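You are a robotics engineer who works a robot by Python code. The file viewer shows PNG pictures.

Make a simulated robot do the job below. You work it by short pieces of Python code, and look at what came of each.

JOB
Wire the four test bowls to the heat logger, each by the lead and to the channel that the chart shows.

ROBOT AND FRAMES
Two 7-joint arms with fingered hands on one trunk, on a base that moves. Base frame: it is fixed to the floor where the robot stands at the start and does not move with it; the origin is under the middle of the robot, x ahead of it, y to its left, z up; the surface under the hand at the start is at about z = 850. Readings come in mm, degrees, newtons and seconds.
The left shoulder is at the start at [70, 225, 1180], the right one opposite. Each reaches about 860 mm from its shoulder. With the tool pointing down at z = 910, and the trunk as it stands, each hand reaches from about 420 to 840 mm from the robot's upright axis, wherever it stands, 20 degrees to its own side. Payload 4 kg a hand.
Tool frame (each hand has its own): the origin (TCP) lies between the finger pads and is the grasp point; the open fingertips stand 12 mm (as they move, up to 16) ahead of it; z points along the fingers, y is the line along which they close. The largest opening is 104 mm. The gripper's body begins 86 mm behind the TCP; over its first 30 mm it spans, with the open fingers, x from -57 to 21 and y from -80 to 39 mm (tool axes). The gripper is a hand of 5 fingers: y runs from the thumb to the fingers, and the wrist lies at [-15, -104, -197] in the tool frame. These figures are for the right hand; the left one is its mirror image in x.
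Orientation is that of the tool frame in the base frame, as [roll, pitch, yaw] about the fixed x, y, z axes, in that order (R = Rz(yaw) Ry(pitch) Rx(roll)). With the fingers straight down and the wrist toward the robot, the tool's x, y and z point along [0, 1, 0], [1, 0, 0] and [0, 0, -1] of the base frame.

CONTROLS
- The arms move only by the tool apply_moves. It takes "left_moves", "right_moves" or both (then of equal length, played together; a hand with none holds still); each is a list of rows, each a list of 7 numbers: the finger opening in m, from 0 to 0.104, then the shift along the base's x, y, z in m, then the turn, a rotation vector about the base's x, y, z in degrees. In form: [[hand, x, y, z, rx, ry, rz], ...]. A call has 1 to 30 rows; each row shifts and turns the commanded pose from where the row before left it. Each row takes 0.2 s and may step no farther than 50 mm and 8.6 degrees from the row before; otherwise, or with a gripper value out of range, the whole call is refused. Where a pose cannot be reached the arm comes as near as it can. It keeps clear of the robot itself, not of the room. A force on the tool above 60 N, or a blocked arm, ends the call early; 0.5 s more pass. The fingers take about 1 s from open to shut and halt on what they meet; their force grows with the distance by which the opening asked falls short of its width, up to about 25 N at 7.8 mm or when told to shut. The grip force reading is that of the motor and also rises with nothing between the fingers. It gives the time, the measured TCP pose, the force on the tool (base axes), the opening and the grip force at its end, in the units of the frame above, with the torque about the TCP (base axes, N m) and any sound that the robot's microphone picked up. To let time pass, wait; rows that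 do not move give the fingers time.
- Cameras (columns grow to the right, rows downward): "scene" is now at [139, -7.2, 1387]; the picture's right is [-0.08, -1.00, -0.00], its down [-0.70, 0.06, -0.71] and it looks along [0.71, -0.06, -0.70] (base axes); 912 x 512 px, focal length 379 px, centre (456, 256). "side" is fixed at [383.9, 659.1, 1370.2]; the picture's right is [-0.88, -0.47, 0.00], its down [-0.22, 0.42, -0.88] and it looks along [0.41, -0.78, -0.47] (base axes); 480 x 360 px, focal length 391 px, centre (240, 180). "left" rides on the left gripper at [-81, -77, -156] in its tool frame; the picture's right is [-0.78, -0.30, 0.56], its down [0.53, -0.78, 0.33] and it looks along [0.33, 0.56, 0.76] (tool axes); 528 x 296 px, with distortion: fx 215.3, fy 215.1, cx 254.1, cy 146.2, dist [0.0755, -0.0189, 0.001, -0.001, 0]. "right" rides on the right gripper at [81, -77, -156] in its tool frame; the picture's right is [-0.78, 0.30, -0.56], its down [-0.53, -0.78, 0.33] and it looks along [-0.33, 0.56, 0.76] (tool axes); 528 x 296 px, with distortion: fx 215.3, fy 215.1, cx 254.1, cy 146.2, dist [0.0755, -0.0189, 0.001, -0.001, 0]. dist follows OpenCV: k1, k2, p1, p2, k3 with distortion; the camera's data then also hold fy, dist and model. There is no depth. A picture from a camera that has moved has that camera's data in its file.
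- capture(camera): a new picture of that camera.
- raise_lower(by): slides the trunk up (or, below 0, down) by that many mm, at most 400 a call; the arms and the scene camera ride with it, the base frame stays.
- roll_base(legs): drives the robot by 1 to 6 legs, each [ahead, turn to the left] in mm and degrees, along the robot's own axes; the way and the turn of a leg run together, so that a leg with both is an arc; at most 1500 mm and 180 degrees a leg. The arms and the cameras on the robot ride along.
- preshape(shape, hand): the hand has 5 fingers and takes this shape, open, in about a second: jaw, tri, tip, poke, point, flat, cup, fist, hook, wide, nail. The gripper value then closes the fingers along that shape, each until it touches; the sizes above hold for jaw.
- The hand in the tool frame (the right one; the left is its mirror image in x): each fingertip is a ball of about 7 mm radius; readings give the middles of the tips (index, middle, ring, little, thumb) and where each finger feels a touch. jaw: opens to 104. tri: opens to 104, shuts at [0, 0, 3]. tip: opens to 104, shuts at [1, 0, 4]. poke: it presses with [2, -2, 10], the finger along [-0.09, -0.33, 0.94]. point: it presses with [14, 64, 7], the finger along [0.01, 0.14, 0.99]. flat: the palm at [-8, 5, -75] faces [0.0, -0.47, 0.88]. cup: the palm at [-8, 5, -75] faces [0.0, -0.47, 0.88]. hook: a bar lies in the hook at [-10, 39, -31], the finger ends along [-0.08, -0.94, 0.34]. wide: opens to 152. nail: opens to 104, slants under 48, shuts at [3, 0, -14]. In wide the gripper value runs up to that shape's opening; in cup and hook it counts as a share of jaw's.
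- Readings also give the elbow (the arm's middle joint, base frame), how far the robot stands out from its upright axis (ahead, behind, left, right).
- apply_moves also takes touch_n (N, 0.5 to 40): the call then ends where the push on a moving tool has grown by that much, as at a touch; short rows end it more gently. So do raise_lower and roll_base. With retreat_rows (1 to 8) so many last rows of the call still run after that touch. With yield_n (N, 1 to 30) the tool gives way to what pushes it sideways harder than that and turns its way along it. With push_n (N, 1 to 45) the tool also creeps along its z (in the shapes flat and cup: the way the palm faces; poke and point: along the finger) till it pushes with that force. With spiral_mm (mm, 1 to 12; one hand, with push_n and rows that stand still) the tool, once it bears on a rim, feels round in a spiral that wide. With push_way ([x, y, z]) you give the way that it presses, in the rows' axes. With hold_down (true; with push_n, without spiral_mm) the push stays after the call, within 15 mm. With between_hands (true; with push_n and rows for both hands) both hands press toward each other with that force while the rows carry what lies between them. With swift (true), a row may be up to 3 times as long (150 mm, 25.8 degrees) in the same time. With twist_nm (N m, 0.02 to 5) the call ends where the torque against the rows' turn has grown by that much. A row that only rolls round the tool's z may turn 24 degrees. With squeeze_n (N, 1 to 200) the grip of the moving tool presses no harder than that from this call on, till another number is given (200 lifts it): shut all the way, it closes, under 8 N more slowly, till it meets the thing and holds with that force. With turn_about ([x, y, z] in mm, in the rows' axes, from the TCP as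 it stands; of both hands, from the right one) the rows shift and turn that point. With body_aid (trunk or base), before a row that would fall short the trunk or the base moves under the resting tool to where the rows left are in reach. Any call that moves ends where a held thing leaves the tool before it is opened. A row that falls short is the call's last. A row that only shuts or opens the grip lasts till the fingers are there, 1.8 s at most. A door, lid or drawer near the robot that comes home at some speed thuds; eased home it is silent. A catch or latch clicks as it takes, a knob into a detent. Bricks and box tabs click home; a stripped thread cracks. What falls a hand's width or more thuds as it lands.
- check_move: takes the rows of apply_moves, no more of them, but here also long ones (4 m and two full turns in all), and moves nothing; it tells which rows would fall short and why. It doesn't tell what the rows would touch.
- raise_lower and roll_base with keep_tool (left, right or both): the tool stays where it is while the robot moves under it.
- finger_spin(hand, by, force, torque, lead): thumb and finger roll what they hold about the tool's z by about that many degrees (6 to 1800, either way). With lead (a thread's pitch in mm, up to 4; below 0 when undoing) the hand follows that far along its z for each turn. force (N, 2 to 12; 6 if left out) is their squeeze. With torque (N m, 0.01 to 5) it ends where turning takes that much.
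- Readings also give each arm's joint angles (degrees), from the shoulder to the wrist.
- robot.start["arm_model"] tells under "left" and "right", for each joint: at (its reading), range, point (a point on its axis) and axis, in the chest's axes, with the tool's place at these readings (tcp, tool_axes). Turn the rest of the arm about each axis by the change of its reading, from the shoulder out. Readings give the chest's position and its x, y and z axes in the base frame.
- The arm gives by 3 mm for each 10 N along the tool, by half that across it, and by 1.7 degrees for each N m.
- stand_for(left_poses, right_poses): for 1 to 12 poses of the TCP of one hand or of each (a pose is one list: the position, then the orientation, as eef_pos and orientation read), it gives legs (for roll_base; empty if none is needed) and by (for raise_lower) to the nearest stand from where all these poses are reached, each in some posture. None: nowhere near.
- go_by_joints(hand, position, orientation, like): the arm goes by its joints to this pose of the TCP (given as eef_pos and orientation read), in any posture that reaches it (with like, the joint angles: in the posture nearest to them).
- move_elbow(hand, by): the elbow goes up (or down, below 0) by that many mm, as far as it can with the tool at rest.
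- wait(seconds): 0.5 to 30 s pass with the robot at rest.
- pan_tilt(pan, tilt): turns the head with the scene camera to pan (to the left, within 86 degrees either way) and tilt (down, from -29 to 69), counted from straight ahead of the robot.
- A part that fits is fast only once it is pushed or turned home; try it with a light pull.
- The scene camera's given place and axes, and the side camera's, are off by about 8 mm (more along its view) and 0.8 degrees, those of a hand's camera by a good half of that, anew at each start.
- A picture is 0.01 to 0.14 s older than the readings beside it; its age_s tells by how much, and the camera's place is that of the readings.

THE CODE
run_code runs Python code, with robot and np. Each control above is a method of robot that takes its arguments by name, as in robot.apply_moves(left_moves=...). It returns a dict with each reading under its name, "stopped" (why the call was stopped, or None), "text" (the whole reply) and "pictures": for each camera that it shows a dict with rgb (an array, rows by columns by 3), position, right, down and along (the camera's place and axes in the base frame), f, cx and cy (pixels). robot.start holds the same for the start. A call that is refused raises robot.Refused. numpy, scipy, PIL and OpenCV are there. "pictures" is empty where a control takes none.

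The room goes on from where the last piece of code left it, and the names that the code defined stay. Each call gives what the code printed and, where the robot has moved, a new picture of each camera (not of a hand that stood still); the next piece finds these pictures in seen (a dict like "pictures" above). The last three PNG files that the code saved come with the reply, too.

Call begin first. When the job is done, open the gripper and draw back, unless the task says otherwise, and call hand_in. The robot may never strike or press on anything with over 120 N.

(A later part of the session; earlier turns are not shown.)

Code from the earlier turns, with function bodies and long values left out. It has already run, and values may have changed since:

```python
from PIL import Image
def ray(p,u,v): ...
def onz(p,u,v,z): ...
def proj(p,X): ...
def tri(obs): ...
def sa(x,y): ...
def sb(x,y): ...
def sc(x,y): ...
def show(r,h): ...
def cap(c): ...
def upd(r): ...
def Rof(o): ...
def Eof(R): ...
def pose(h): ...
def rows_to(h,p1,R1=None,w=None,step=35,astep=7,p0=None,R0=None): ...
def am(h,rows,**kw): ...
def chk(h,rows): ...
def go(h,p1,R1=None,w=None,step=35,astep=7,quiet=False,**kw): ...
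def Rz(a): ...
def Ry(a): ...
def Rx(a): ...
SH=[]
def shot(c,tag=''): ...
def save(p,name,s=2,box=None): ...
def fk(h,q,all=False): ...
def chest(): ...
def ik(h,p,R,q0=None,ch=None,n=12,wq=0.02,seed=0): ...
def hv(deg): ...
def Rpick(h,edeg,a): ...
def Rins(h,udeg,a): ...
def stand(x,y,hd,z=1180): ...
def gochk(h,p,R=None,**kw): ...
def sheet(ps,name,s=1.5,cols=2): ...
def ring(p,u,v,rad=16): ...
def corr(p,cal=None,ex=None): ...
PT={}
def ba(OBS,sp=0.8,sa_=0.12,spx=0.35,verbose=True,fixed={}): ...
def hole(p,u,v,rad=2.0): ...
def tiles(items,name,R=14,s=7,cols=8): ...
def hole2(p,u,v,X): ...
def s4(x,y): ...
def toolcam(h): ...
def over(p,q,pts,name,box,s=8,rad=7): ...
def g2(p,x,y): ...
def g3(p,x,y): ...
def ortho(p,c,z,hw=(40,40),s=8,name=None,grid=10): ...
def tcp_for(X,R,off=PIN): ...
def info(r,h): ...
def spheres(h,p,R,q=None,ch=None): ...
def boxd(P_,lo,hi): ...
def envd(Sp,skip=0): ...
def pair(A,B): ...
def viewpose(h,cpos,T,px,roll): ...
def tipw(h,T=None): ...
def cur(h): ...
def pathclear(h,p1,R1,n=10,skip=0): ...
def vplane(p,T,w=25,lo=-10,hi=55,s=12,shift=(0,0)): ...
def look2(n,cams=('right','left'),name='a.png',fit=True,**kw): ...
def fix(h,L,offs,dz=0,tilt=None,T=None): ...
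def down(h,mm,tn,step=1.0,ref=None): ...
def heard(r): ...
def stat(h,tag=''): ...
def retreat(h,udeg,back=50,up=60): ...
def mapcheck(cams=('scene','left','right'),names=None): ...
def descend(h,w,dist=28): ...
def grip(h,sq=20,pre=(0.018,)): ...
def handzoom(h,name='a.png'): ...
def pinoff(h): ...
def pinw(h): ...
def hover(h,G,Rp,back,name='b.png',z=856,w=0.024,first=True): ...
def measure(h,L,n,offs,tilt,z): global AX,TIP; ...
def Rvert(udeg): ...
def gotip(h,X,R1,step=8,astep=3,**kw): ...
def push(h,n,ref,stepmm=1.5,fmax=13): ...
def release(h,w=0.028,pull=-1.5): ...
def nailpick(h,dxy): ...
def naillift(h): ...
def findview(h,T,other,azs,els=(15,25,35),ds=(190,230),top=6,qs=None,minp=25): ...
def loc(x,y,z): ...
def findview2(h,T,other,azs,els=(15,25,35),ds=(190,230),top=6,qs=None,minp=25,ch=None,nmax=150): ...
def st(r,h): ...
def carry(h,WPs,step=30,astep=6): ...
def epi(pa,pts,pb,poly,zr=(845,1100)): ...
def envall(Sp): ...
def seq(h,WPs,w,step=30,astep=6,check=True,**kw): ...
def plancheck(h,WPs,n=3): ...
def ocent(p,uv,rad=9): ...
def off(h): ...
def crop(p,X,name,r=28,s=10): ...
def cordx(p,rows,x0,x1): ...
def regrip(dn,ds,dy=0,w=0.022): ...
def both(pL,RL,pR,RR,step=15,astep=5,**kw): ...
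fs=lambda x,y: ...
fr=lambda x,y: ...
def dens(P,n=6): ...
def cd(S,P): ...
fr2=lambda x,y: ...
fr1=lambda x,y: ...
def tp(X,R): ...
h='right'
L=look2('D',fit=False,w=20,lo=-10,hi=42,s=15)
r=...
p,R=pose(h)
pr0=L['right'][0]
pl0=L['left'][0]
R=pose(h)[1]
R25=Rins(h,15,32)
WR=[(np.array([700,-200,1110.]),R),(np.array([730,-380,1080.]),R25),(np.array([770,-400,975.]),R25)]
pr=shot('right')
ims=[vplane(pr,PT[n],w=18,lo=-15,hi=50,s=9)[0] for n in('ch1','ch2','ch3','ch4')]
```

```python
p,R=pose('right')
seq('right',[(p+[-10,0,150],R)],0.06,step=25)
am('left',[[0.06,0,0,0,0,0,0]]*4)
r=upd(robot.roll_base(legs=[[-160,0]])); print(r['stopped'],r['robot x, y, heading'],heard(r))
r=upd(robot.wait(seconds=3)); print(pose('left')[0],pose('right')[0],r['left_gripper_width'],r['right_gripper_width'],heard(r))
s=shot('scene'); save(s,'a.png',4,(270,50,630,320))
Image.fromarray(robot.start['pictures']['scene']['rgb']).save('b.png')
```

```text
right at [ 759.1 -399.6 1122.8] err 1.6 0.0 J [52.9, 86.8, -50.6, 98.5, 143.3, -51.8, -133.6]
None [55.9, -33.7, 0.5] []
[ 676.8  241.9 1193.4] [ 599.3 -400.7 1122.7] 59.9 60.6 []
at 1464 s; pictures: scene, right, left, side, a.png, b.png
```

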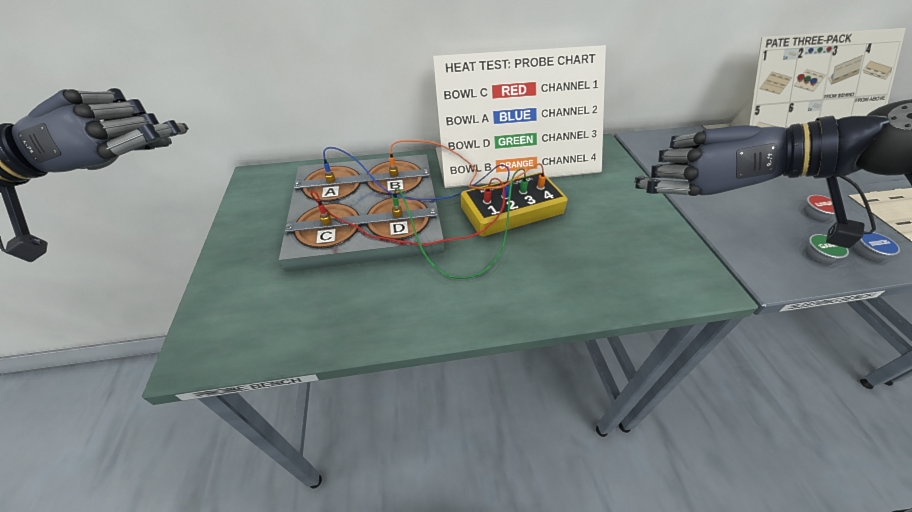

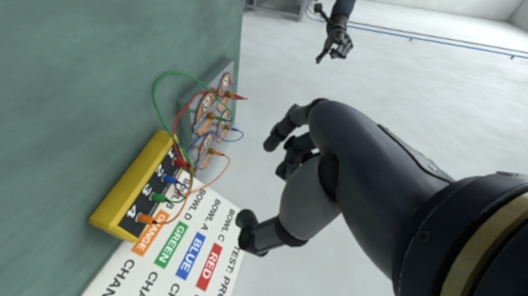

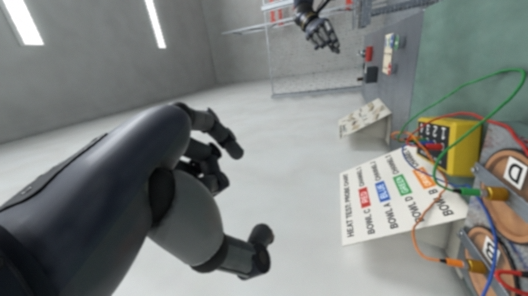

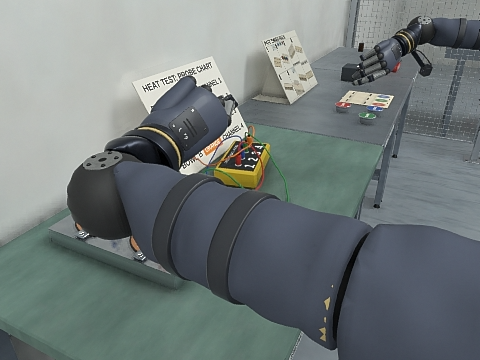

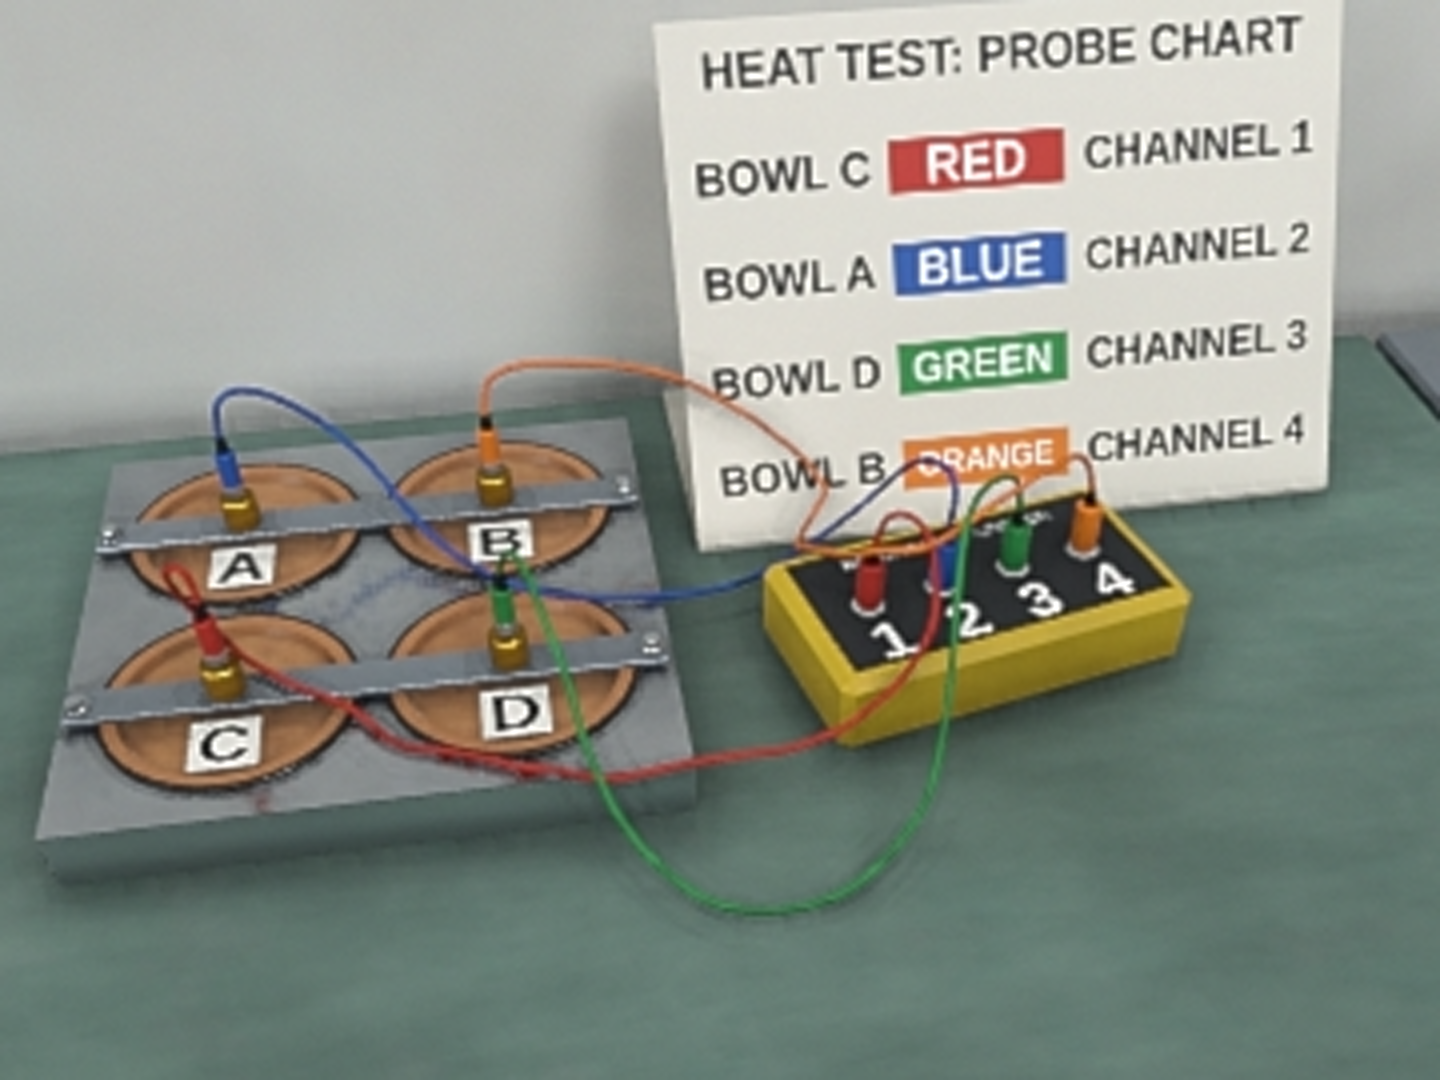

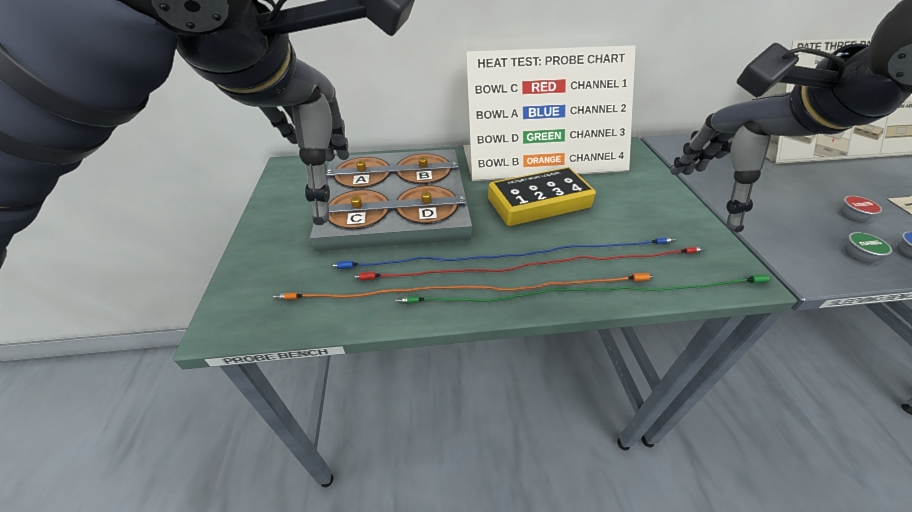

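Request:
hand_in()

```text
Handed in.
```

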